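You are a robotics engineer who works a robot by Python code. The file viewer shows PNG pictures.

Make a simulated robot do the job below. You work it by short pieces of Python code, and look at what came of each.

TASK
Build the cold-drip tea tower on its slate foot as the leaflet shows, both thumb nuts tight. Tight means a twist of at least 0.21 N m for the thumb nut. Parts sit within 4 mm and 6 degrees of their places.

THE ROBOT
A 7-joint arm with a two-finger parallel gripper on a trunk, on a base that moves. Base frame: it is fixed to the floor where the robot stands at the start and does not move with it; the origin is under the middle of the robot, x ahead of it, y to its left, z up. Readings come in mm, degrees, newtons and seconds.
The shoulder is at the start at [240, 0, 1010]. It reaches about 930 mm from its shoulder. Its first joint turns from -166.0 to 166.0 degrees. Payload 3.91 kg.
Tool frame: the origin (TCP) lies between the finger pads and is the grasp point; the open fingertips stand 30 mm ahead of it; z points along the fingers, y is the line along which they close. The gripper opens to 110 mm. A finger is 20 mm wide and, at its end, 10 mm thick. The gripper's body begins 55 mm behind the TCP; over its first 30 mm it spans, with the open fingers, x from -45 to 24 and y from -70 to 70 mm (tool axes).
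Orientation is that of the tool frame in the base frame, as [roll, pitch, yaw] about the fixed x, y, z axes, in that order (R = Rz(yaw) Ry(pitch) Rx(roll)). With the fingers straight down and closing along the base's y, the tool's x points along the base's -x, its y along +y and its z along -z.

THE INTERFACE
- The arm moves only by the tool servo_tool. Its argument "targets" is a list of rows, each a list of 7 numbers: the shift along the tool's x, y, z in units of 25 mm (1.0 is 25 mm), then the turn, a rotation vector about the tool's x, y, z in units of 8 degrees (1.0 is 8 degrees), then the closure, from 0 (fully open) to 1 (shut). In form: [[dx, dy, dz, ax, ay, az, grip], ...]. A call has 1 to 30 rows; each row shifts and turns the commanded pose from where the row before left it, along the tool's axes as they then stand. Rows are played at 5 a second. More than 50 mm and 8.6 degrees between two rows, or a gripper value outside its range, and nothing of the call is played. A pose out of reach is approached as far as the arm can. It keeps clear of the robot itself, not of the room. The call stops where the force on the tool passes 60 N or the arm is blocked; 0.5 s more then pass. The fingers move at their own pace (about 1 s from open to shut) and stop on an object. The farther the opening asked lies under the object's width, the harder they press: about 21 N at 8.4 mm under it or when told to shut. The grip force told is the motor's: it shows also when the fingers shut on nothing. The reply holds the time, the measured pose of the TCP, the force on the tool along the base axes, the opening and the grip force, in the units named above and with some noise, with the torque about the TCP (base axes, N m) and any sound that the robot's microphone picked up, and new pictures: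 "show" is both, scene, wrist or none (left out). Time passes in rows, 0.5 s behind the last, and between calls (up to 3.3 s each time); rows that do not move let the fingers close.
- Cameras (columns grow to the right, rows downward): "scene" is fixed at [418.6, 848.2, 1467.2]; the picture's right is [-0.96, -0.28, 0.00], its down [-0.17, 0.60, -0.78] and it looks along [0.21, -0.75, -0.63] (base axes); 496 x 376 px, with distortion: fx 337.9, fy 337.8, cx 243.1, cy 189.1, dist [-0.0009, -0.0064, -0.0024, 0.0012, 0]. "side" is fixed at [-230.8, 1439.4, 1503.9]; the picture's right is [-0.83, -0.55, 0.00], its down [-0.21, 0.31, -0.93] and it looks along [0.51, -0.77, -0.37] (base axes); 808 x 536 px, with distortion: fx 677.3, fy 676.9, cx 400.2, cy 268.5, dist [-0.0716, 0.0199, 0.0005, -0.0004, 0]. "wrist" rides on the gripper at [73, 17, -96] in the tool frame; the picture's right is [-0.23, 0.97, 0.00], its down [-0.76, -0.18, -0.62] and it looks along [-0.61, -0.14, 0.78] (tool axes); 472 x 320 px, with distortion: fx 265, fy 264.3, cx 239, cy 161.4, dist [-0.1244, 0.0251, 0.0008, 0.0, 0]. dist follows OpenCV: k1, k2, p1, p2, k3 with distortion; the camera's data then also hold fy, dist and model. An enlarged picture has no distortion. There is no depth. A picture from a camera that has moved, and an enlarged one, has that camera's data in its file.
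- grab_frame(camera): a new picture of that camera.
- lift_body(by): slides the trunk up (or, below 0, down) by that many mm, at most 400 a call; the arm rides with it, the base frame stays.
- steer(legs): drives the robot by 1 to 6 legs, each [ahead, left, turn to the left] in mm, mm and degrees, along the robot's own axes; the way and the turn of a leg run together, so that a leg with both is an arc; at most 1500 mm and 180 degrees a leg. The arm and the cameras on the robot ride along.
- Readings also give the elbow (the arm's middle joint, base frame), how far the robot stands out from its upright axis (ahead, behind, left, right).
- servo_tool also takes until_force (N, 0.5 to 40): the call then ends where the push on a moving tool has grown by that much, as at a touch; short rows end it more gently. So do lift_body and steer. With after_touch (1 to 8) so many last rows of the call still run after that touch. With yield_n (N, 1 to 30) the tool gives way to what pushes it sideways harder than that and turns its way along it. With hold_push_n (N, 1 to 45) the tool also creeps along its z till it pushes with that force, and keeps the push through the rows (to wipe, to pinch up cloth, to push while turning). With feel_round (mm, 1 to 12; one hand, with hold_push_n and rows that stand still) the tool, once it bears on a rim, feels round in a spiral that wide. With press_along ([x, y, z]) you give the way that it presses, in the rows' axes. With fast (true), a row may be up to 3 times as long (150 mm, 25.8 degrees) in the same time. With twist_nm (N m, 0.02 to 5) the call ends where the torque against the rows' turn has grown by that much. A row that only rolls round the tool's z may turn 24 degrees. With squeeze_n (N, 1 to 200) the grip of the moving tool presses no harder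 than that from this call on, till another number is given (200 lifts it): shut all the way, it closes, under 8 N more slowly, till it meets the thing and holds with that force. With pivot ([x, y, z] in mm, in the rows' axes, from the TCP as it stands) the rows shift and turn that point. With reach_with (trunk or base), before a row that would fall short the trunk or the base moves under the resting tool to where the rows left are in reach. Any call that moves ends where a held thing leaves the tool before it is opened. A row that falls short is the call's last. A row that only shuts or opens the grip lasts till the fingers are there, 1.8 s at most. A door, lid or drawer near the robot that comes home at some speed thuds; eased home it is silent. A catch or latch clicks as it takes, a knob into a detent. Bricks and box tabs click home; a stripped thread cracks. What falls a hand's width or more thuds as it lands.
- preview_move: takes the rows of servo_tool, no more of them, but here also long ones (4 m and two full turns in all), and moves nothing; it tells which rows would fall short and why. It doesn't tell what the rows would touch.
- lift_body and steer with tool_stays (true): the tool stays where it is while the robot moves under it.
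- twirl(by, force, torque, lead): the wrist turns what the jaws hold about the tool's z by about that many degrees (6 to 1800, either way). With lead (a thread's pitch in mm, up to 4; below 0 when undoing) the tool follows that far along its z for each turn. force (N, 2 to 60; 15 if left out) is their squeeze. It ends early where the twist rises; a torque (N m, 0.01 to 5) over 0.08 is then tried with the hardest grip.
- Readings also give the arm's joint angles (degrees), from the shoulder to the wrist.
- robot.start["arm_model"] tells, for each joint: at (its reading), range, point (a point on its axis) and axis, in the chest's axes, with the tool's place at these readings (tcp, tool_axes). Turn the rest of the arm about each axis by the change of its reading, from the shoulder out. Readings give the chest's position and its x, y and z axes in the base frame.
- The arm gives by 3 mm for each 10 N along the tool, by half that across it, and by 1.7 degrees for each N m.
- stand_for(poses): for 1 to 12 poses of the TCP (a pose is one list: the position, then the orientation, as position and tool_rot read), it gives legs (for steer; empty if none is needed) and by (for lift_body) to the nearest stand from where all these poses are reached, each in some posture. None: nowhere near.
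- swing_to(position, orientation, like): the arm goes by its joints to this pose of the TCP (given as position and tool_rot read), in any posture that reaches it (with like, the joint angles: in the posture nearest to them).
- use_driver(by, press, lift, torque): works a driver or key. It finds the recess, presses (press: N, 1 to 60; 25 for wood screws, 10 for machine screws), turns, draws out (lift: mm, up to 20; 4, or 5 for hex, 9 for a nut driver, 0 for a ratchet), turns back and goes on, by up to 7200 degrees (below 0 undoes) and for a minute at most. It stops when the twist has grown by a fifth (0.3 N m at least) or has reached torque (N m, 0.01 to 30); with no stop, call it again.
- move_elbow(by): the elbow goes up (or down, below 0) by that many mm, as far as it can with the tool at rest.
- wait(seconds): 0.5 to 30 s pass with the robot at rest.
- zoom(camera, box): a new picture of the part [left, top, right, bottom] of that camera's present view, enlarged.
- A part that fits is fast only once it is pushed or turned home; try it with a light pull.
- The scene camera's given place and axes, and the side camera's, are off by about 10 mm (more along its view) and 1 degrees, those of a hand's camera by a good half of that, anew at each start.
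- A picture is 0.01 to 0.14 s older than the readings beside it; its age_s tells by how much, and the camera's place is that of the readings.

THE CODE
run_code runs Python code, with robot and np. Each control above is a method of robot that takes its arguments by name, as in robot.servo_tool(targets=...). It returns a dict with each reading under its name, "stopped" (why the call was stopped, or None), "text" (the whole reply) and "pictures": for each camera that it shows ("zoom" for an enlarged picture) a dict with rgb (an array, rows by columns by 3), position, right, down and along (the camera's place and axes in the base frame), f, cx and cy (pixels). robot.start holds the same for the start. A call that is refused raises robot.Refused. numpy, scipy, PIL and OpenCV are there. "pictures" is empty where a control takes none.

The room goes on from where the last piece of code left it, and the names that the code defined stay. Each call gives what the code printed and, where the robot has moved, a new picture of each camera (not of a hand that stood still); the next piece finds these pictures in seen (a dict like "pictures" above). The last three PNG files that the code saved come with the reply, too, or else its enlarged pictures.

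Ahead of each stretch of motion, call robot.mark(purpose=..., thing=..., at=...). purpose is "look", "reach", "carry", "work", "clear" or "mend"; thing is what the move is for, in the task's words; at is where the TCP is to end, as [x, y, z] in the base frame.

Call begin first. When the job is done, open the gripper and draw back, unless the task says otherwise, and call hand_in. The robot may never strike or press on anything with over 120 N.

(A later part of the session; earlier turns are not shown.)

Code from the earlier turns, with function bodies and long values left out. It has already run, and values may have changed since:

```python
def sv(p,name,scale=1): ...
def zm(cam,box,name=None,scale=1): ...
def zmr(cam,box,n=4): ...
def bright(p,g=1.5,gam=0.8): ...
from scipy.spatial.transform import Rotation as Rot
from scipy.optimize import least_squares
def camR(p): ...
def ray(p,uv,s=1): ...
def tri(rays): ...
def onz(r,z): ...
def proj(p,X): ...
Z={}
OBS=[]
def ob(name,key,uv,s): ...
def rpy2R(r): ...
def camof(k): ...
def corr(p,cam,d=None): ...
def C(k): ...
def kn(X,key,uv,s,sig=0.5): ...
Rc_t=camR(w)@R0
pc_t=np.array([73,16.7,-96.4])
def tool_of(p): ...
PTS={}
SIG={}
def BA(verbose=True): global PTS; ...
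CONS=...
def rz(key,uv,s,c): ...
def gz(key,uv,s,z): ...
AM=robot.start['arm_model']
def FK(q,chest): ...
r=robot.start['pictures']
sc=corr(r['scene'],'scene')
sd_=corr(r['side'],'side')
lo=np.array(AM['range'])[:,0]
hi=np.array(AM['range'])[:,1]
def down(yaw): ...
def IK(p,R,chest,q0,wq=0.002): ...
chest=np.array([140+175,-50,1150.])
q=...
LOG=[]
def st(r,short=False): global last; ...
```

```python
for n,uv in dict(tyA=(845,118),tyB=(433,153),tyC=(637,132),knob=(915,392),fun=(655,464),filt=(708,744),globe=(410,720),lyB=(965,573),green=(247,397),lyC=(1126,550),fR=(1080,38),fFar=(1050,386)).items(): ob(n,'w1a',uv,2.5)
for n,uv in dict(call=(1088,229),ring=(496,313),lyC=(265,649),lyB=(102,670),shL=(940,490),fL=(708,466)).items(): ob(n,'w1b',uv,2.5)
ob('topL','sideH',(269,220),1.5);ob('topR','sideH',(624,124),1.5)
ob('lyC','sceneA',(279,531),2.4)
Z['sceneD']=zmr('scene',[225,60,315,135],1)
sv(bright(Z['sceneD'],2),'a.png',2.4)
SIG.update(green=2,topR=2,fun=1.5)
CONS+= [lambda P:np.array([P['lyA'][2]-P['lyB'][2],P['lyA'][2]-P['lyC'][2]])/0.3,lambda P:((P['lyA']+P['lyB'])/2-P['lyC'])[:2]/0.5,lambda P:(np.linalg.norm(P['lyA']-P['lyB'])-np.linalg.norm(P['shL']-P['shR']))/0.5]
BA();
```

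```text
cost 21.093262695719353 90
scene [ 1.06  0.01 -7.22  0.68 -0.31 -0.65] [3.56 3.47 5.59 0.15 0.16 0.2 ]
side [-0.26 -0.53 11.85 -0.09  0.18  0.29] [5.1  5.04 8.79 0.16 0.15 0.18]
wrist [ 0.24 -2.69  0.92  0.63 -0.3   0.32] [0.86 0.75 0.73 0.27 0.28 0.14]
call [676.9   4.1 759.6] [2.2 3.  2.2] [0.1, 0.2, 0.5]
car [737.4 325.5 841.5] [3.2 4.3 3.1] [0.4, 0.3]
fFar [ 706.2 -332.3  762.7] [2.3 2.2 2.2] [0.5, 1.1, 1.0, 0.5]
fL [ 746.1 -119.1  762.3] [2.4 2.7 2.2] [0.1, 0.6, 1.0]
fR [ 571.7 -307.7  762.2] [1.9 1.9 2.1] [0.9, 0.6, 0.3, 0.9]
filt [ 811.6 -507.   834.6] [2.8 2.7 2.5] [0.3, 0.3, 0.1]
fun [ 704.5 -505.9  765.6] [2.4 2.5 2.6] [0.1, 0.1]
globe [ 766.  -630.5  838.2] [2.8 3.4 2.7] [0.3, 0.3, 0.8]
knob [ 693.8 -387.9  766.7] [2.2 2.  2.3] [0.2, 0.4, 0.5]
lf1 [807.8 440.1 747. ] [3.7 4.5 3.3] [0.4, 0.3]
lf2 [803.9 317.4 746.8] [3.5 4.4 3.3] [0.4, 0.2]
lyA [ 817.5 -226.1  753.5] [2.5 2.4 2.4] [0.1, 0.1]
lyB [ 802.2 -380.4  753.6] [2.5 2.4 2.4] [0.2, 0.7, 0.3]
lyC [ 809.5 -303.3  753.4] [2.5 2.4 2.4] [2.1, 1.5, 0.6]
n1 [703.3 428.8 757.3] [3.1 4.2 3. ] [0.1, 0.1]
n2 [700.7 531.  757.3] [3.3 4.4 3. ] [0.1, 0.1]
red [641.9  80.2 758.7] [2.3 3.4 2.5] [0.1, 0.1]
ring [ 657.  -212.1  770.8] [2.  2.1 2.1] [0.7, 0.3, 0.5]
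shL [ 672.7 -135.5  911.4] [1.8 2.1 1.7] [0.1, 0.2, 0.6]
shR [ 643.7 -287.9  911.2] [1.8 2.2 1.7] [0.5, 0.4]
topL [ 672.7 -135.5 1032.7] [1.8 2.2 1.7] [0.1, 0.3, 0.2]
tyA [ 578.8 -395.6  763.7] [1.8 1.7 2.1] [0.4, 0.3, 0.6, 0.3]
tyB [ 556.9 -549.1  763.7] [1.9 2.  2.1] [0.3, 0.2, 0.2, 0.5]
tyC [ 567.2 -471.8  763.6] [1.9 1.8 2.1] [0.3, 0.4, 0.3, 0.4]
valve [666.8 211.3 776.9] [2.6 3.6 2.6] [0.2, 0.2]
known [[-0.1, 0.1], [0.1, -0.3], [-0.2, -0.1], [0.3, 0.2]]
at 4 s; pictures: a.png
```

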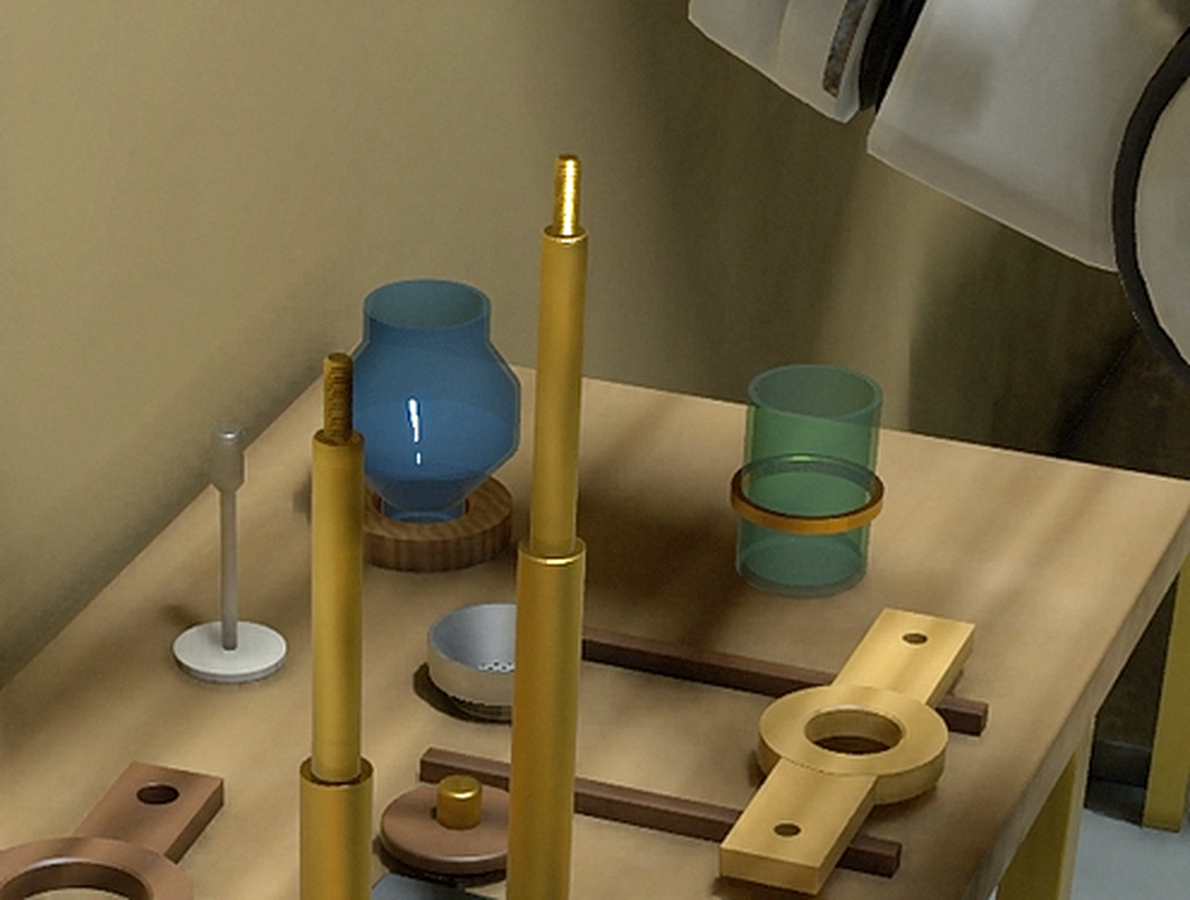

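```python
ob('topL','sceneD',(339,357),2.4);ob('topR','sceneD',(568,158),2.4);ob('green','sceneD',(815,391),2.4)
CONS+=[lambda P:(P['topR']-P['shR'])[:2]/0.3,lambda P:(P['topR'][2]-P['topL'][2])/0.3]
BA(False)
from scipy.spatial.transform import Slerp
CMD={'p':np.array([512.1,-402.1,1145.3]),'R':down(179.8),'g':0.0}
def G(wd): return float(np.clip(1-wd/110,0,1))
def asR(o): return down(o) if np.isscalar(o) else np.array(o)
def plan(wps,vmax=42,acc=14,rad=60,wmax=7.5,vend=None):
    """wps: list of (pos, yaw|R|None, opening|None); returns poses per row"""
    P=[CMD['p']];Rs=[CMD['R']];Gs=[CMD['g']]
    for w_ in wps:
        P.append(np.array(w_[0],float)); Rs.append(asR(w_[1]) if len(w_)>1 and w_[1] is not None else Rs[-1]); Gs.append(G(w_[2]) if len(w_)>2 and w_[2] is not None else Gs[-1])
    n=len(P)-1; P=np.array(P)
    sl=Slerp(np.arange(n+1),Rot.from_matrix(Rs))
    L=np.maximum(np.linalg.norm(np.diff(P,axis=0),axis=1),1e-6)
    rads=rad if np.ndim(rad) else [rad]*(n-1)
    us=[0.];
    def lin(u):
        i=min(int(u),n-1); return P[i]+(u-i)*(P[i+1]-P[i])
    U=np.linspace(0,n,400*n+1); X=np.array([lin(u) for u in U]); U2=U.copy()
    for i in range(1,n):
        a=min(rads[i-1]/L[i-1],0.5 if i>1 else 0.9);b=min(rads[i-1]/L[i],0.5 if i<n-1 else 0.9)
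        if a<=0: continue
        m=(U>=i-a)&(U<=i+b); t=((U[m]-(i-a))/(a+b))[:,None]
        X[m]=(1-t)**2*lin(i-a)+2*t*(1-t)*P[i]+t**2*lin(i+b)
        U2[m]=((1-t)**2*(i-a)+2*t*(1-t)*i+t**2*(i+b))[:,0]
    RR=sl(np.clip(U2,0,n)); dth=np.degrees((RR[:-1].inv()*RR[1:]).magnitude())
    ds=np.maximum(np.linalg.norm(np.diff(X,axis=0),axis=1),dth*vmax/wmax)+1e-9
    S=np.r_[0,np.cumsum(ds)]
    v=np.minimum(vmax,np.minimum(np.sqrt(2*acc*S+1),np.sqrt(2*acc*0.7*(S[-1]-S)+1)))
    T=np.r_[0,np.cumsum(ds/((v[1:]+v[:-1])/2))]
    N=max(1,int(np.ceil(T[-1]))); ts=np.linspace(0,T[-1],N+1)[1:]
    out=[]
    for t in ts:
        u=np.interp(t,T,U2); out.append((np.array([np.interp(t,T,X[:,k]) for k in range(3)]),sl(min(u,n)).as_matrix(),float(np.interp(u,np.arange(n+1),Gs))))
    return out
def rows_of(poses):
    p,R=CMD['p'],CMD['R'];rows=[]
    for q,Q,g in poses:
        rows.append([float(x) for x in np.r_[R.T@(q-p)/25,np.degrees(Rot.from_matrix(R.T@Q).as_rotvec())/8,g]]);p,R=q,Q
    return rows
def meas(r): return np.array(r['position']),rpy2R(r['tool_rot'])
def play(poses,quiet=False,**kw):
    for i in range(0,len(poses),30):
        ch=poses[i:i+30]
        r=robot.servo_tool(targets=rows_of(ch),**kw)
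        CMD['p'],CMD['R'],CMD['g']=ch[-1][0].copy(),ch[-1][1].copy(),ch[-1][2]
        st(r,short=quiet)
        p,R=meas(r)
        print('  err',(p-CMD['p']).round(1),np.degrees(Rot.from_matrix(R@CMD['R'].T).as_rotvec()).round(2))
        if r['stopped']:
            CMD['p']=p; print('STOPPED',r['stopped']); break
    return r
def go(wps,kw={},quiet=False,**k):
    poses=plan(wps,**k); return play(poses,quiet=quiet,**kw)
def chk(wps,**k):
    poses=plan(wps,**k); rows=rows_of(poses)
    print(len(rows),'rows',robot.preview_move(targets=rows[:30])['text'])
def wcam(p,R):
    q={k:v for k,v in robot.start['pictures']['wrist'].items() if k!='rgb'}
    q['position']=p+R@pc_t; q['right'],q['down'],q['along']=Rc_t@R.T
    return corr(q,'wrist')
for pp,yw in [((620,-270,1135),192),((640,-230,1135),195),((600,-300,1135),190)]:
    print(proj(wcam(np.array(pp),down(yw)),[PTS['topL'],PTS['topR'],PTS['ring'],PTS['lyA'],PTS['lyB']]).round().tolist())
chk([((620,-270,1135),192,110),((715,-30,1110),210,85),((737,326,930),229,70)],rad=150)
```

```text
[[386.0, 134.0], [217.0, 105.0], [274.0, 40.0], [261.0, 118.0], [185.0, 113.0]]
[[346.0, 119.0], [163.0, 79.0], [249.0, 28.0], [237.0, 110.0], [159.0, 101.0]]
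[[412.0, 146.0], [255.0, 125.0], [292.0, 50.0], [279.0, 125.0], [204.0, 122.0]]
24 rows every row is in reach
at 4 s; pictures: scene, wrist, side
```

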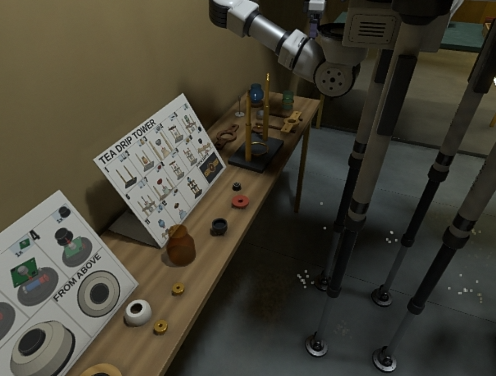

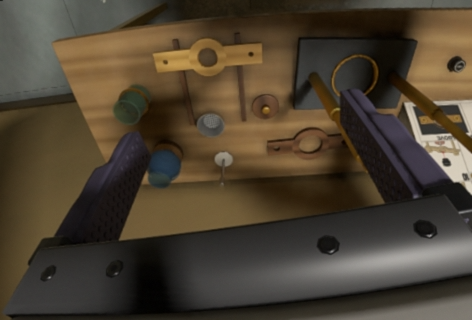

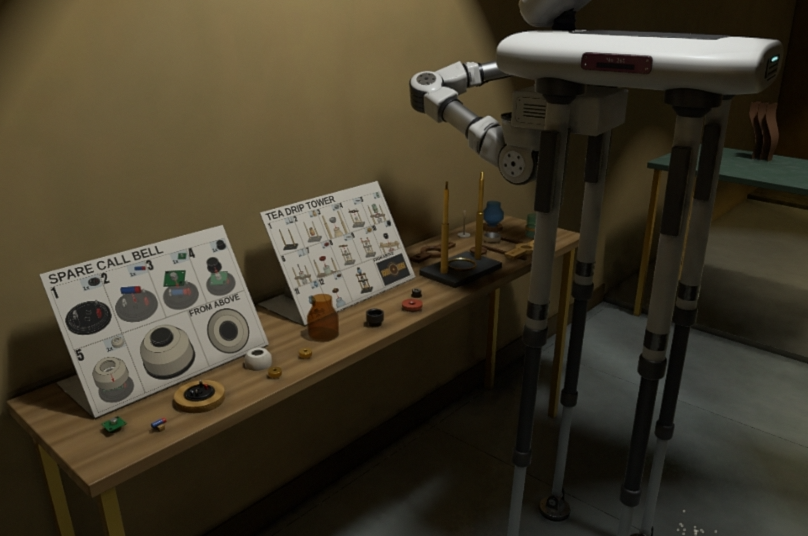

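```python
robot.mark(purpose='reach',thing='carafe',at=[737,326,851])
go([((632,-215,1145),194,110)])
Z['w2a']=zmr('wrist',[120,0,360,150],1)
sv(bright(Z['w2a'],1.6),'a.png',2.5)
print(tool_of(Z['w2a'])[0])
```

```text
time_s: 6.1
position: [631.7, -216.1, 1145.1]
tool_rot: [179.9, 0.1, -166.0]
ft_force: [0.2, -0.3, 0.0]
wrist_torque: [0.02, 0.0, -0.03]
gripper_width: 109.9
grasp_force: 0.1
joint angles: [-38.9, 107.0, 54.6, 134.8, 52.6, 100.9, 60.9]
elbow: [695.4, 128.8, 1262.5]
joints allow a turn about the tool's z of: [120.0, -240.0]
trunk travel left (down, up): [-654.0, 28.0]
robot x, y, heading: [177.3, -60.5, -0.2]
stands out: [595.0, 340.0, 340.0, 340.0]
chest position: [312.3, -59.5, 1137.0]
chest axes: [[1.0, -0.0015, -0.0001], [0.0015, 1.0, 0.0], [0.0001, 0.0, 1.0]]
  err [-0.3 -1.1  0.1] [ 0.12 -0.07  0.  ]
[ 632.89 -213.1  1145.39]
at 6 s; pictures: scene, wrist, side, a.png
```

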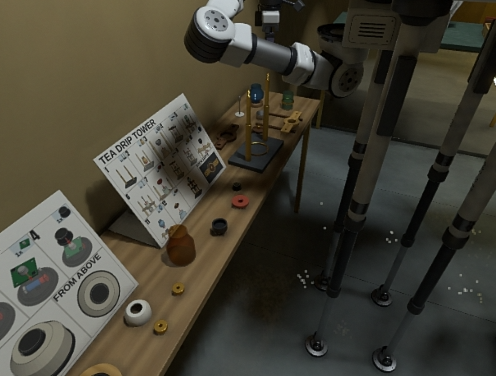

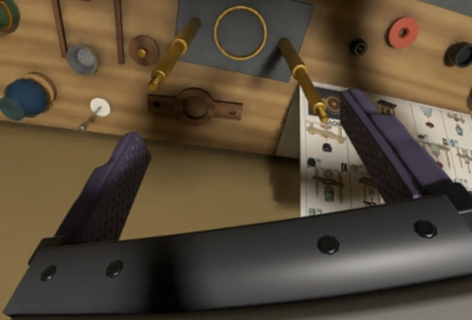

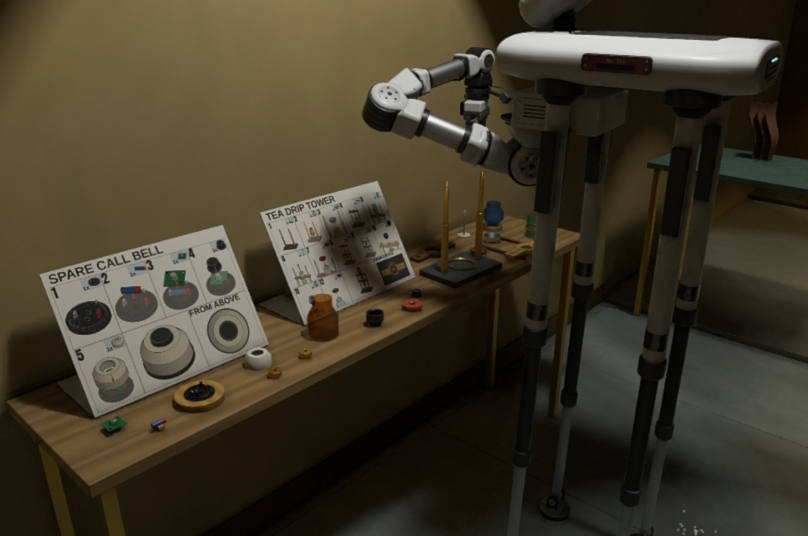

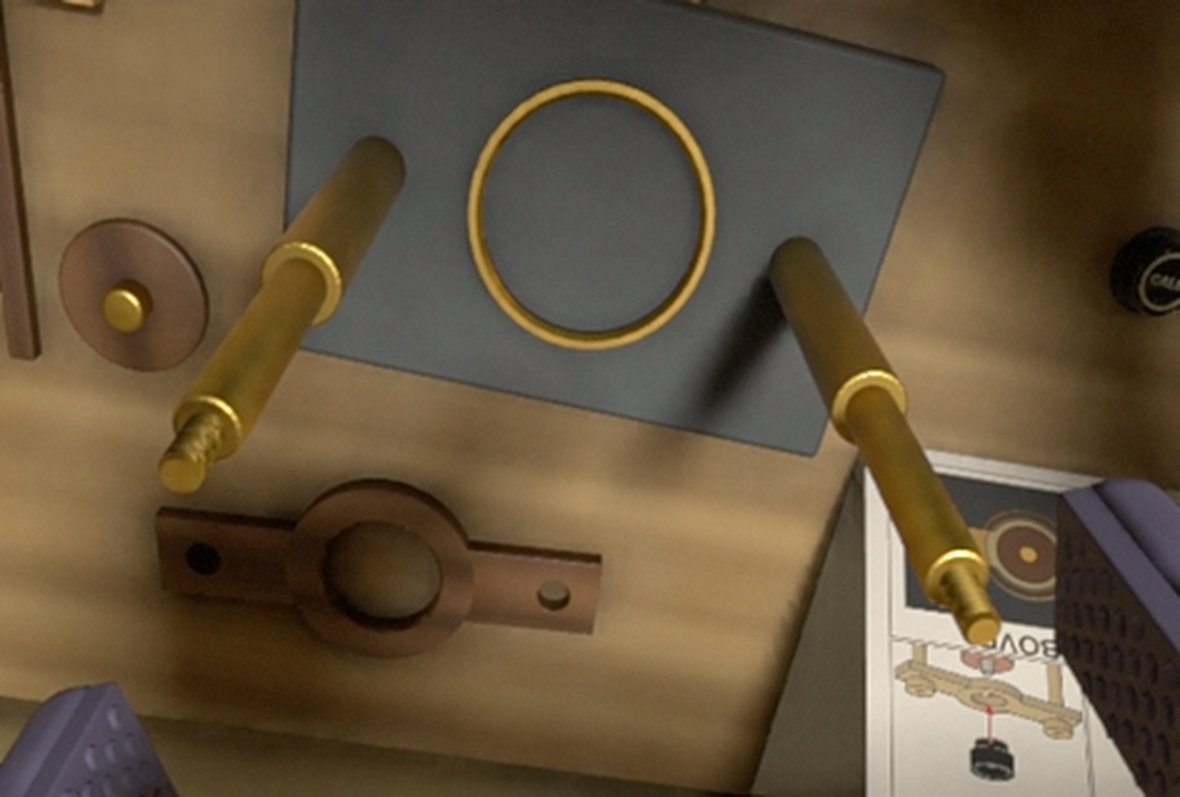

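```python
def setpose(key,p=None,R=None):
    p=CMD['p'] if p is None else np.array(p,float); R=CMD['R'] if R is None else R
    q=Z[key]; q['position']=p+R@pc_t; q['right'],q['down'],q['along']=Rc_t@R.T; q['tp']=p.copy(); q['tR']=R.copy()
def wz(key,box,name=None,g=1.6,gam=0.8):
    Z[key]=zmr('wrist',box,1); print(key,'reading-cmd',(tool_of(Z[key])[0]-CMD['p']).round(1)); setpose(key)
    if name: sv(bright(Z[key],g,gam),name,2.5)
def fz(key,cam,box,name=None,g=2,gam=0.8):
    Z[key]=zmr(cam,box,1)
    if name: sv(bright(Z[key],g,gam),name,2.4 if cam=='scene' else 1.5)
setpose('w2a')
for k in ['w1a','w1b']: setpose(k,[512.1,-402.1,1145.3],down(179.8))
wz('w2b',[340,0,472,90],'a.png'); wz('w2c',[0,20,170,140],'b.png')
fz('sideI','side',[440,85,530,180],'c.png',2.5)
for n,uv in dict(ring=(592,214),topR=(182,471),topL=(982,627),shR=(302,283),shL=(869,407),lyB=(203,558),lyA=(554,595),lyC=(381,576),knob=(123,309),fL=(813,455)).items(): ob(n,'w2a',uv,2.5)
BA();
```

```text
w2b reading-cmd [0.9 1.9 0.4]
w2c reading-cmd [0.9 1.9 0.4]
cost 24.758174811462478 117
scene [  0.02   3.29 -10.69   0.71  -0.3   -0.52] [2.96 3.1  3.88 0.13 0.14 0.15]
side [-1.15  1.28  4.8  -0.03  0.21  0.39] [4.61 4.84 6.37 0.14 0.14 0.14]
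wrist [ 0.57 -1.84  0.99  0.29 -0.19  0.42] [0.52 0.5  0.72 0.16 0.16 0.12]
call [677.8   5.6 755.6] [1.4 1.6 1.8] [0.1, 0.1, 0.6]
car [738.2 328.6 837.9] [2.5 3.2 2.8] [0.4, 0.3]
fFar [ 707.8 -332.5  758.4] [1.5 1.4 1.7] [0.5, 1.1, 0.8, 0.6]
fL [ 747.6 -118.4  758.2] [1.5 1.5 1.7] [0.0, 0.8, 0.9, 0.4]
fR [ 572.7 -307.8  758.1] [1.3 1.2 1.7] [0.9, 0.5, 0.3, 0.9]
filt [ 814.4 -508.4  830.4] [2.  2.1 2.1] [0.2, 0.4, 0.4]
fun [ 706.6 -507.5  761.2] [1.7 1.8 2.1] [0.0, 0.0]
globe [ 768.9 -633.1  833.9] [2.1 2.7 2.2] [0.2, 0.2, 0.5]
green [ 614.5 -637.5  813.9] [1.9 2.9 2.7] [0.2, 0.2]
knob [ 695.5 -388.6  762.4] [1.4 1.2 1.7] [0.2, 0.5, 0.6, 0.1]
lf1 [808.5 443.9 743. ] [2.9 3.1 2.9] [0.4, 0.3]
lf2 [804.7 320.7 742.7] [2.7 3.1 2.9] [0.4, 0.2]
lyA [ 819.3 -225.3  749.2] [1.5 1.3 1.8] [0.1, 0.2, 0.4]
lyB [ 804.5 -380.7  749.3] [1.6 1.4 1.8] [0.4, 0.8, 0.3, 0.1]
lyC [ 811.6 -303.   749.1] [1.5 1.3 1.8] [2.0, 1.4, 0.5, 0.5]
n1 [703.5 432.4 753.5] [2.3 2.8 2.6] [0.1, 0.1]
n2 [700.9 535.  753.5] [2.5 2.9 2.6] [0.1, 0.1]
red [642.6  82.  754.8] [1.6 2.3 2.1] [0.1, 0.1]
ring [ 658.  -211.8  766.8] [1.2 1.  1.6] [0.5, 0.4, 0.2, 0.4]
shL [ 674.2 -134.9  907.9] [1.  0.9 1.3] [0.1, 0.1, 1.2, 0.5]
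shR [ 645.4 -288.1  907.8] [1.  0.9 1.4] [0.5, 0.3, 0.2]
topL [ 674.2 -135.  1029.7] [1.  0.9 1.2] [0.2, 0.2, 0.3, 0.2, 0.4]
topR [ 645.4 -288.  1029.7] [1.  0.9 1.3] [0.2, 0.2, 0.7]
tyA [ 579.9 -396.5  759.5] [1.2 1.1 1.6] [0.3, 0.3, 0.6, 0.3]
tyB [ 558.1 -551.   759.6] [1.3 1.4 1.6] [0.2, 0.1, 0.5, 0.2]
tyC [ 568.4 -473.2  759.4] [1.3 1.2 1.6] [0.3, 0.4, 0.3, 0.5]
valve [667.4 213.8 773.1] [1.9 2.4 2.2] [0.2, 0.2]
known [[-0.1, 0.1], [0.1, -0.2], [-0.2, -0.1], [0.3, 0.2]]
at 6 s; pictures: a.png, b.png, c.png
```

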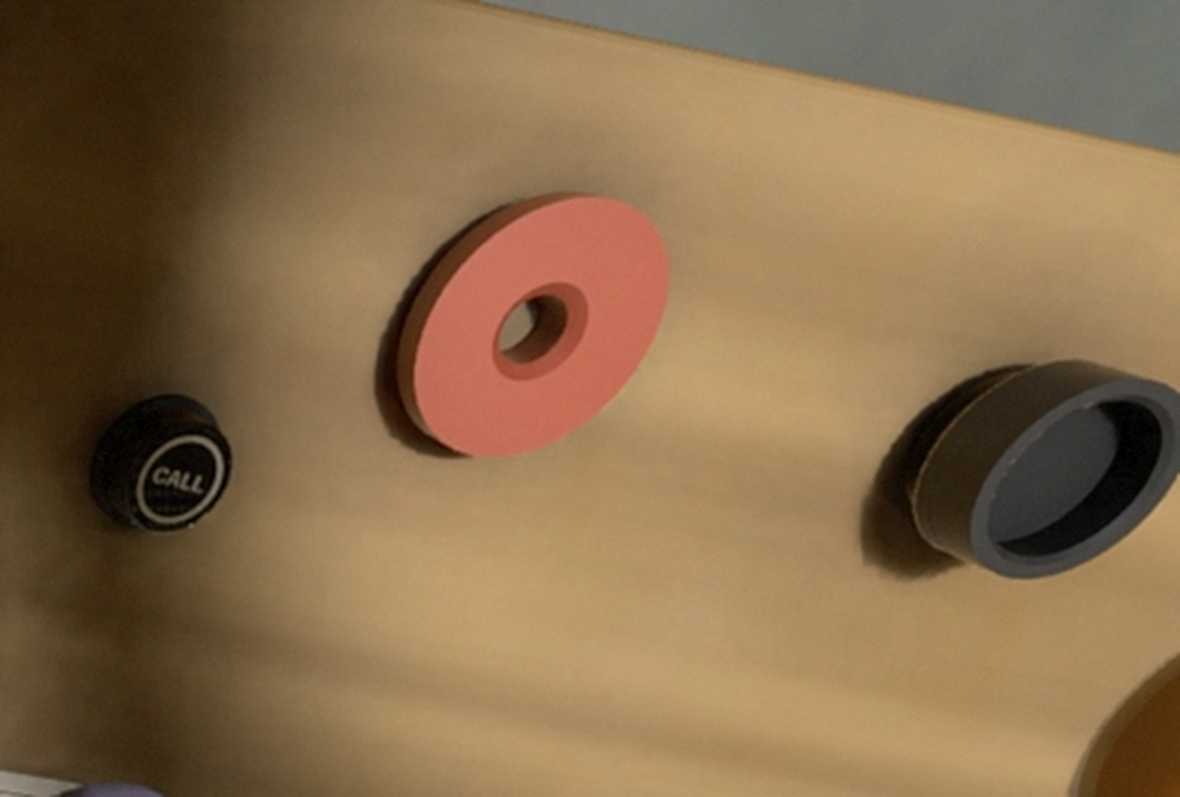

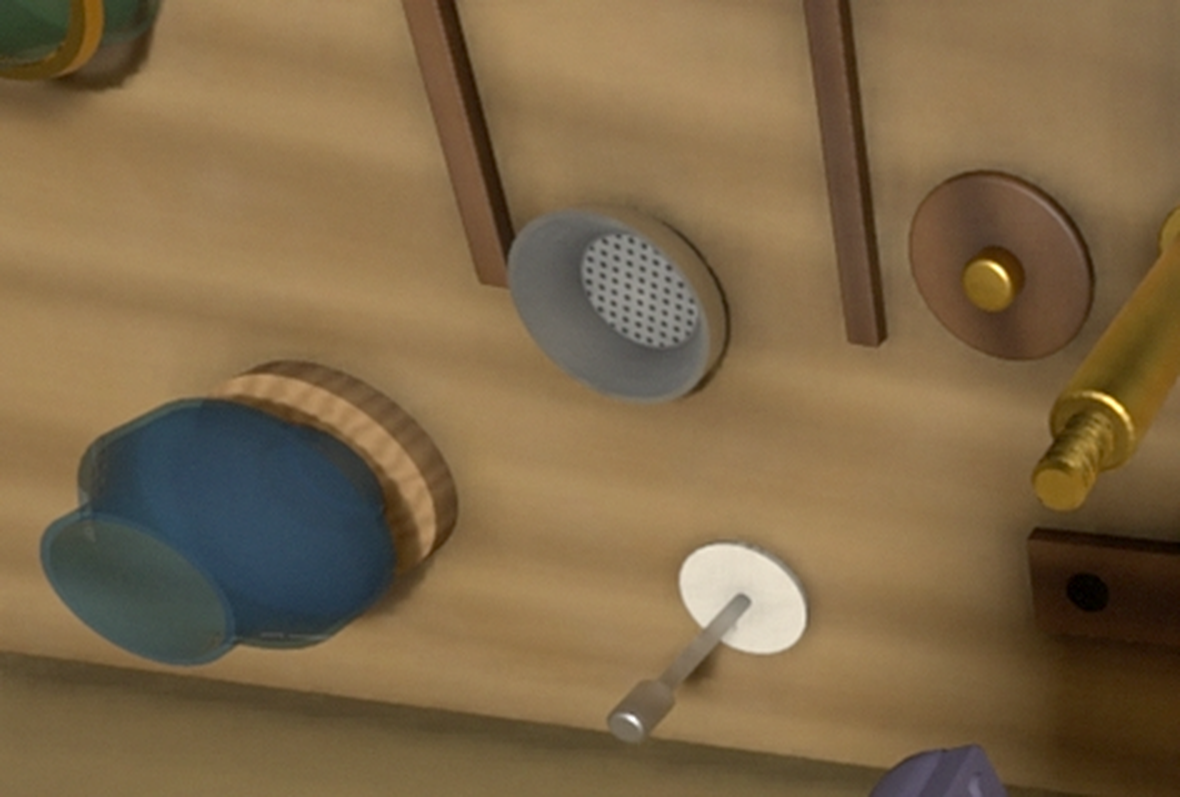

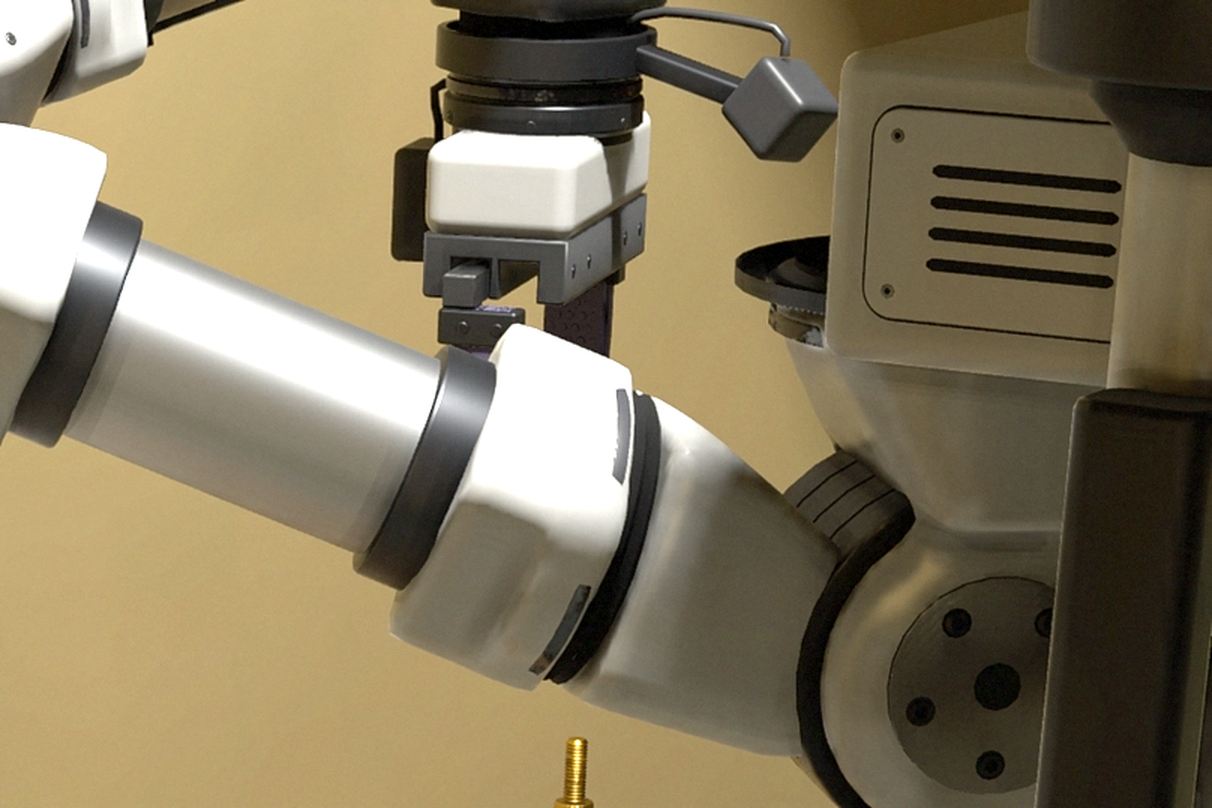

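```python
from scipy.ndimage import map_coordinates, gaussian_filter
from PIL import ImageDraw
def circ(c,r,n=120,R=np.eye(3),a0=0,a1=360):
    a=np.radians(np.linspace(a0,a1,n,endpoint=(a1-a0)%360!=0)); return np.array(c)+np.c_[r*np.cos(a),r*np.sin(a),0*a]@R.T
def overlay(key,curves,name,g=1.6,s=None,crop=None,gam=0.8):
    p=C(key); s=s or (1.5 if camof(key)=='side' else 2.4 if camof(key)=='scene' else 2.5)
    im=sv(bright(Z[key],g,gam),name,s); d=ImageDraw.Draw(im); cols=['red','cyan','lime','magenta','yellow','white']
    for i,cv in enumerate(curves):
        for u,v in (proj(p,cv)+0.5)*s-0.5: d.ellipse([u-1,v-1,u+1,v+1],fill=cols[i%6])
    if crop: im=im.crop(crop)
    im.save(name)
def fitc(key,c,r,sr=3.0,fixr=False,pol=0,arcs=None,R=np.eye(3),it=3,show=None,ch=None,sig=0.8):
    """horizontal circle (plane R) at c, search +-sr mm along the radius; returns centre, r, rms, n"""
    p=C(key); img=np.asarray(Z[key]['rgb'],float)
    if ch is not None: img=(img@np.array(ch,float))[...,None]
    img=np.stack([gaussian_filter(img[...,k],sig) for k in range(img.shape[2])],-1)
    c=np.array(c,float)
    A=np.radians(np.arange(0,360,3.)) if arcs is None else np.radians(np.concatenate([np.arange(a,b,3.) for a,b in arcs]))
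    E=np.c_[np.cos(A),np.sin(A),0*A]@R.T
    for k in range(it):
        t=np.linspace(-sr,sr,61); pts=[];ws=[]
        for e in E:
            uv=proj(p,c+np.outer(r+t,e))
            if uv.min()<1 or uv[:,0].max()>img.shape[1]-2 or uv[:,1].max()>img.shape[0]-2: continue
            v=np.stack([map_coordinates(img[...,j],uv[:,::-1].T,order=3,prefilter=False) for j in range(img.shape[2])],-1)
            gr=np.gradient(v,axis=0)
            gm=np.linalg.norm(gr,axis=1) if pol==0 else pol*gr.sum(1)
            j=np.argmax(gm)
            if j in(0,60) or gm[j]<=0: continue
            dj=0.5*(gm[j-1]-gm[j+1])/(gm[j-1]-2*gm[j]+gm[j+1]+1e-12)
            pts.append(c+(r+t[j]+dj*(t[1]-t[0]))*e); ws.append(gm[j])
        pts=np.array(pts); L=(pts-c)@R
        f=lambda x: np.hypot(L[:,0]-x[0],L[:,1]-x[1])-(r if fixr else x[2])
        s=least_squares(f,[0,0,r],loss='cauchy',f_scale=0.3)
        c=c+R@np.r_[s.x[:2],0]; r=r if fixr else s.x[2]; sr=max(sr*0.6,1.0)
    if show: overlay(key,[pts,circ(c,r,60,R)],show)
    e=np.abs(f(s.x)); return c.round(2),round(r,2),round(float(np.median(e)),2),int((e<0.5).sum())
def obc(name,key,c):
    global OBS
    OBS=[o for o in OBS if not(o[0]==name and o[1]==key)]; OBS.append((name,key,proj(C(key),c)[0]))
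P=PTS
print(fitc('w2a',P['ring'],43,2,pol=-1,show='a.png'),fitc('w2a',P['ring'],39.5,2,pol=1))
print(fitc('w2b',P['red'],27.2,3),fitc('w2b',P['red'],10.3,2))
print(fitc('w2b',P['valve'],22.3,3))
print(fitc('w2c',P['fun'],28,3))
def box(lo,hi,n=12):
    out=[];lo=np.array(lo,float);hi=np.array(hi,float)
    for ax in range(3):
        o=[a for a in range(3) if a!=ax]
        for s1 in (lo,hi):
            for s2 in (lo,hi):
                q=np.zeros((n,3));q[:,ax]=np.linspace(lo[ax],hi[ax],n);q[:,o[0]]=s1[o[0]];q[:,o[1]]=s2[o[1]];out.append(q)
    return np.vstack(out)
T=lambda X:X@CMD['R'].T+CMD['p']
camb=box([-13,-13,-26],[13,13,0])@Rc_t+pc_t
overlay('sideI',[T(box([-24,-70,-105],[24,70,-55])),T(box([-45,-20,-105],[-24,20,-65])),T(camb),T(circ([0,0,-135],35,60))],'b.png',2.5)
```

```text
(array([ 660.56, -212.12,  766.78]), np.float64(44.04), 0.04, 120) (array([ 660.46, -212.16,  766.78]), np.float64(41.22), 0.04, 120)
(array([644.06,  80.15, 754.78]), np.float64(27.36), 0.04, 118) (array([644.09,  80.24, 754.78]), np.float64(10.37), 0.02, 117)
(array([669.23, 210.17, 773.14]), np.float64(22.27), 0.03, 87)
(array([ 707.03, -507.55,  761.19]), np.float64(29.06), 0.08, 97)
at 6 s; pictures: a.png, b.png
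```

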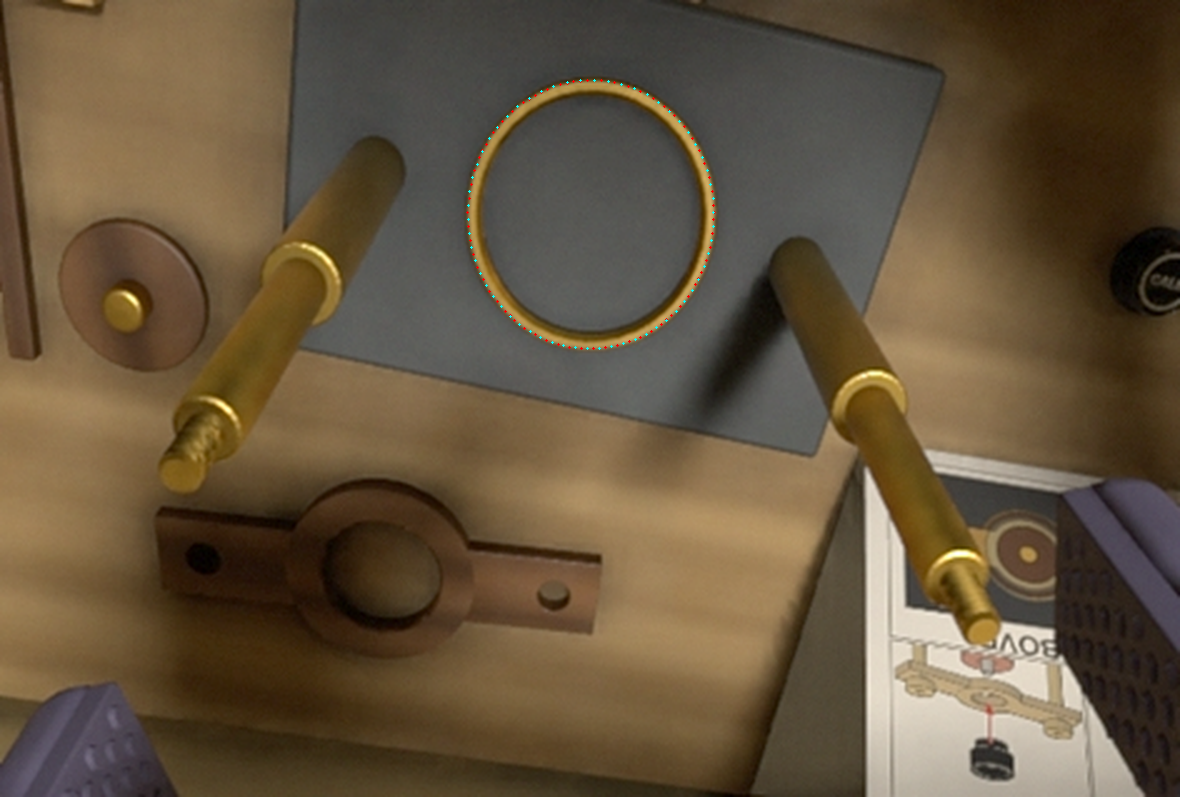

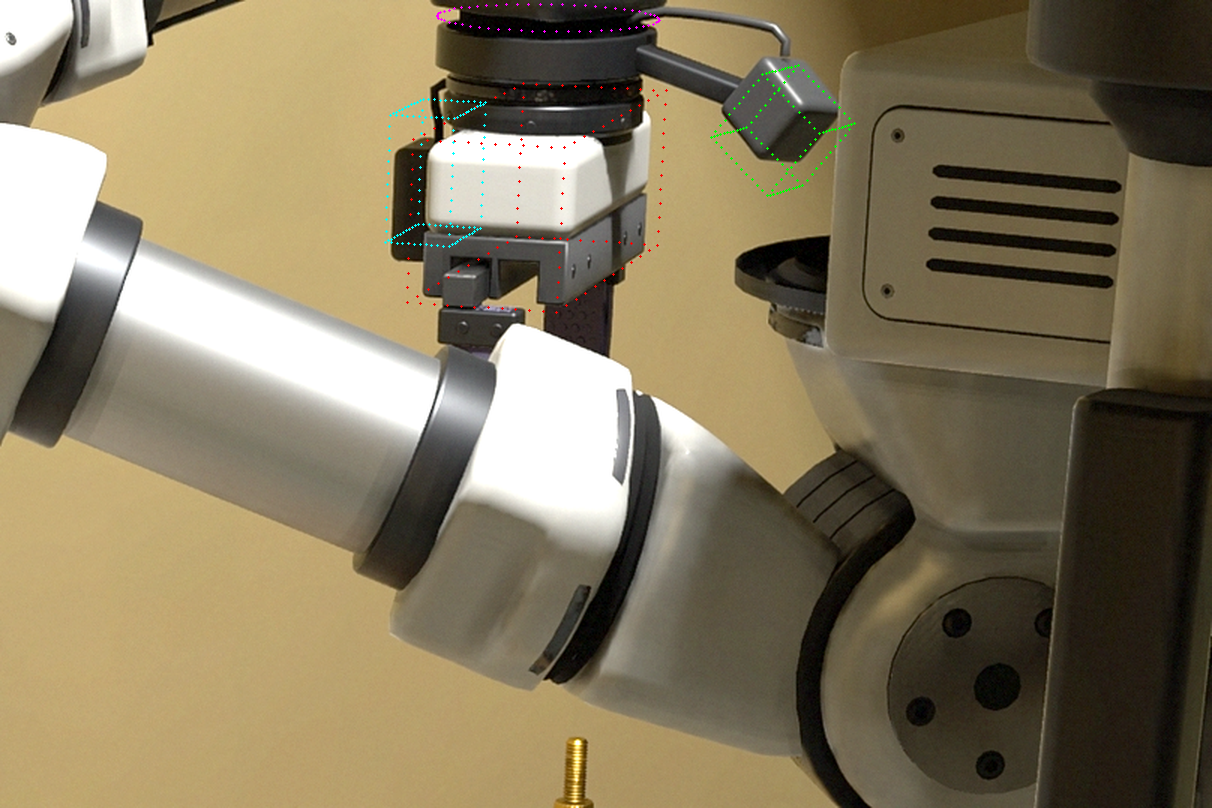

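```python
P=PTS
obc('ring','w2a',fitc('w2a',P['ring'],41.2,2,pol=1)[0])
for k in ['w1b','wrist0']:
    f=fitc(k,[660,-212,766.8],41.2,2,pol=1); print(k,f); obc('ring',k,f[0])
obc('red','w2b',fitc('w2b',P['red'],10.3,2)[0]); obc('valve','w2b',fitc('w2b',[669,210,773],22.3,2)[0]); obc('fun','w2c',fitc('w2c',P['fun'],29,2)[0])
ob('call','w2b',(181,479),2.5); ob('filt','w2c',(626,726),2.5); ob('knob','w2c',(989,283),2.5)
obc('globe','w2c',fitc('w2c',P['globe'],24.5,2)[0])
OBS=[o for o in OBS if not(o[0]=='lyC' and o[1] in('w1a','w1b'))]
BA();
robot.mark(purpose='reach',thing='carafe',at=[738,327,848])
c=PTS['car']
go([((712,-20,1120),208,90),((c[0],c[1]-25,985),227,72),((c[0],c[1],925),229,70)],rad=[140,50])
```

```text
w1b (array([ 661.28, -212.53,  766.8 ]), np.float64(41.18), 0.08, 85)
wrist0 (array([ 661.93, -212.06,  766.8 ]), np.float64(40.53), 0.11, 76)
cost 21.009718672556954 127
scene [-1.97  2.79 -9.8   0.74 -0.42 -0.54] [2.82 3.07 3.72 0.13 0.13 0.14]
side [-2.62  1.57  5.17 -0.03  0.15  0.39] [4.53 4.67 6.27 0.14 0.13 0.13]
wrist [ 0.38 -1.32  1.02  0.09 -0.26  0.46] [0.5  0.46 0.72 0.14 0.15 0.11]
call [676.8   6.6 756. ] [1.3 1.4 1.6] [0.2, 0.3, 0.2, 0.3]
car [738.7 327.7 837.1] [2.4 3.  2.6] [0.4, 0.3]
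fFar [ 706.4 -331.8  758.4] [1.5 1.4 1.7] [0.8, 0.9, 0.4, 0.5]
fL [ 746.5 -117.8  758.1] [1.4 1.4 1.6] [0.2, 0.5, 0.4, 0.5]
fR [ 571.6 -307.3  758. ] [1.2 1.2 1.6] [1.1, 0.4, 0.5, 1.0]
filt [ 812.8 -507.4  830.4] [1.9 1.9 2. ] [0.3, 0.5, 0.0, 0.3]
fun [ 705.3 -506.7  761.3] [1.6 1.7 2. ] [0.1, 0.4, 0.5]
globe [ 767.3 -631.8  834. ] [2.  2.6 2.2] [0.3, 0.2, 0.6, 0.5]
green [ 613.2 -636.5  813.9] [1.8 2.8 2.7] [0.0, 0.0]
knob [ 694.3 -387.9  762.1] [1.3 1.1 1.7] [0.4, 0.9, 0.4, 0.1, 0.3]
lf1 [809.1 442.9 742.1] [2.6 2.9 2.6] [0.4, 0.3]
lf2 [805.2 319.7 741.9] [2.5 2.9 2.6] [0.4, 0.2]
lyA [ 818.  -224.4  749.5] [1.4 1.3 1.7] [0.1, 0.3, 0.5]
lyB [ 802.9 -379.7  749.5] [1.5 1.3 1.7] [0.3, 0.4, 0.3, 0.2]
lyC [ 810.4 -302.   749.5] [1.4 1.3 1.7] [0.2, 0.5]
n1 [704.3 431.4 752.5] [2.1 2.5 2.2] [0.1, 0.1]
n2 [701.8 534.1 752.5] [2.2 2.7 2.2] [0.1, 0.1]
red [642.7  81.2 754. ] [1.3 1.6 1.7] [0.1, 0.1, 0.1]
ring [ 659.  -211.8  766.8] [1.1 0.9 1.6] [1.9, 0.2, 0.4, 0.6]
shL [ 673.6 -134.7  907.6] [1.  0.8 1.3] [0.0, 0.2, 1.4, 0.4]
shR [ 644.8 -287.9  907.5] [0.9 0.8 1.3] [0.5, 0.1, 0.1]
topL [ 673.7 -134.7 1029.5] [1.  0.9 1.2] [0.2, 0.3, 0.3, 0.1, 0.3]
topR [ 644.9 -287.8 1029.5] [0.9 0.8 1.2] [0.2, 0.1, 0.7]
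tyA [ 578.7 -395.8  759.5] [1.2 1.  1.5] [0.1, 0.2, 0.4, 0.1]
tyB [ 556.9 -550.3  759.6] [1.3 1.3 1.6] [0.2, 0.1, 0.3, 0.2]
tyC [ 567.2 -472.5  759.4] [1.2 1.1 1.6] [0.4, 0.5, 0.4, 0.6]
valve [668.1 212.3 771.8] [1.5 1.9 1.7] [0.3, 0.3, 0.3]
known [[-0.1, 0.1], [0.1, -0.2], [-0.2, -0.2], [0.2, 0.2]]
time_s: 10.7
position: [738.1, 329.4, 925.5]
tool_rot: [-179.8, -0.1, -130.9]
ft_force: [0.2, 0.2, 0.6]
wrist_torque: [0.0, 0.01, -0.01]
gripper_width: 69.9
grasp_force: 0.1
joint angles: [-101.6, 89.9, 91.1, 102.5, 90.2, 89.0, 129.9]
elbow: [376.2, 301.1, 1138.2]
joints allow a turn about the tool's z of: [40.0, -300.0]
trunk travel left (down, up): [-654.0, 28.0]
robot x, y, heading: [177.3, -60.5, -0.2]
stands out: [621.0, 340.0, 444.0, 340.0]
chest position: [314.5, -59.3, 1138.6]
chest axes: [[1.0, -0.0015, 0.0], [0.0015, 1.0, 0.0], [0.0, 0.0, 1.0]]
  err [-0.6  1.7  0.5] [-0.21 -0.09  0.1 ]
at 11 s; pictures: scene, wrist, side
```

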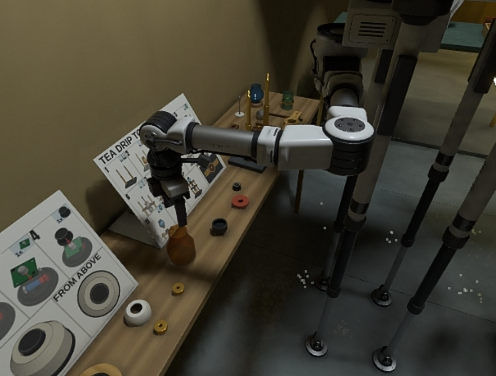

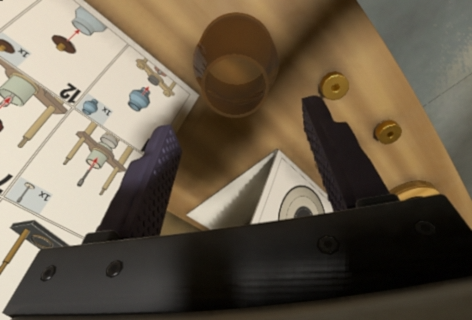

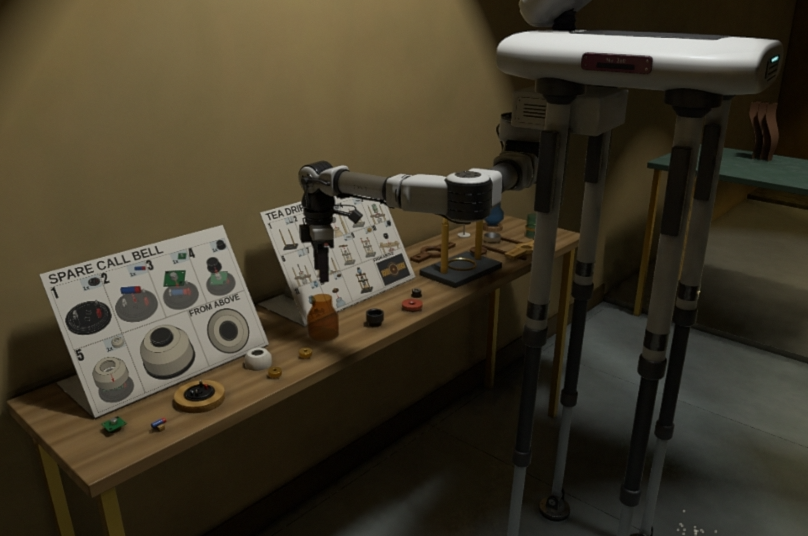

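```python
wz('w3a',[170,0,300,125],'a.png',2.2); wz('w3b',[305,55,415,155],None)
fz('sideJ','side',[295,245,355,345],'b.png',2.5)
fz('sceneE','scene',[155,190,215,270],'c.png',2.5)
P=PTS
print(fitc('w3a',P['car'],24.5,3))
print(fitc('w3b',P['n1'],4,3),fitc('w3b',P['n2'],4,3))
```

```text
w3a reading-cmd [-1.9  2.8  0.6]
w3b reading-cmd [-1.9  2.8  0.6]
(array([740.62, 326.47, 837.08]), np.float64(23.5), 0.23, 76)
(array([705.78, 433.31, 752.5 ]), np.float64(4.69), 0.1, 111) (array([703.68, 535.71, 752.5 ]), np.float64(4.28), 0.07, 120)
at 11 s; pictures: a.png, b.png, c.png
```

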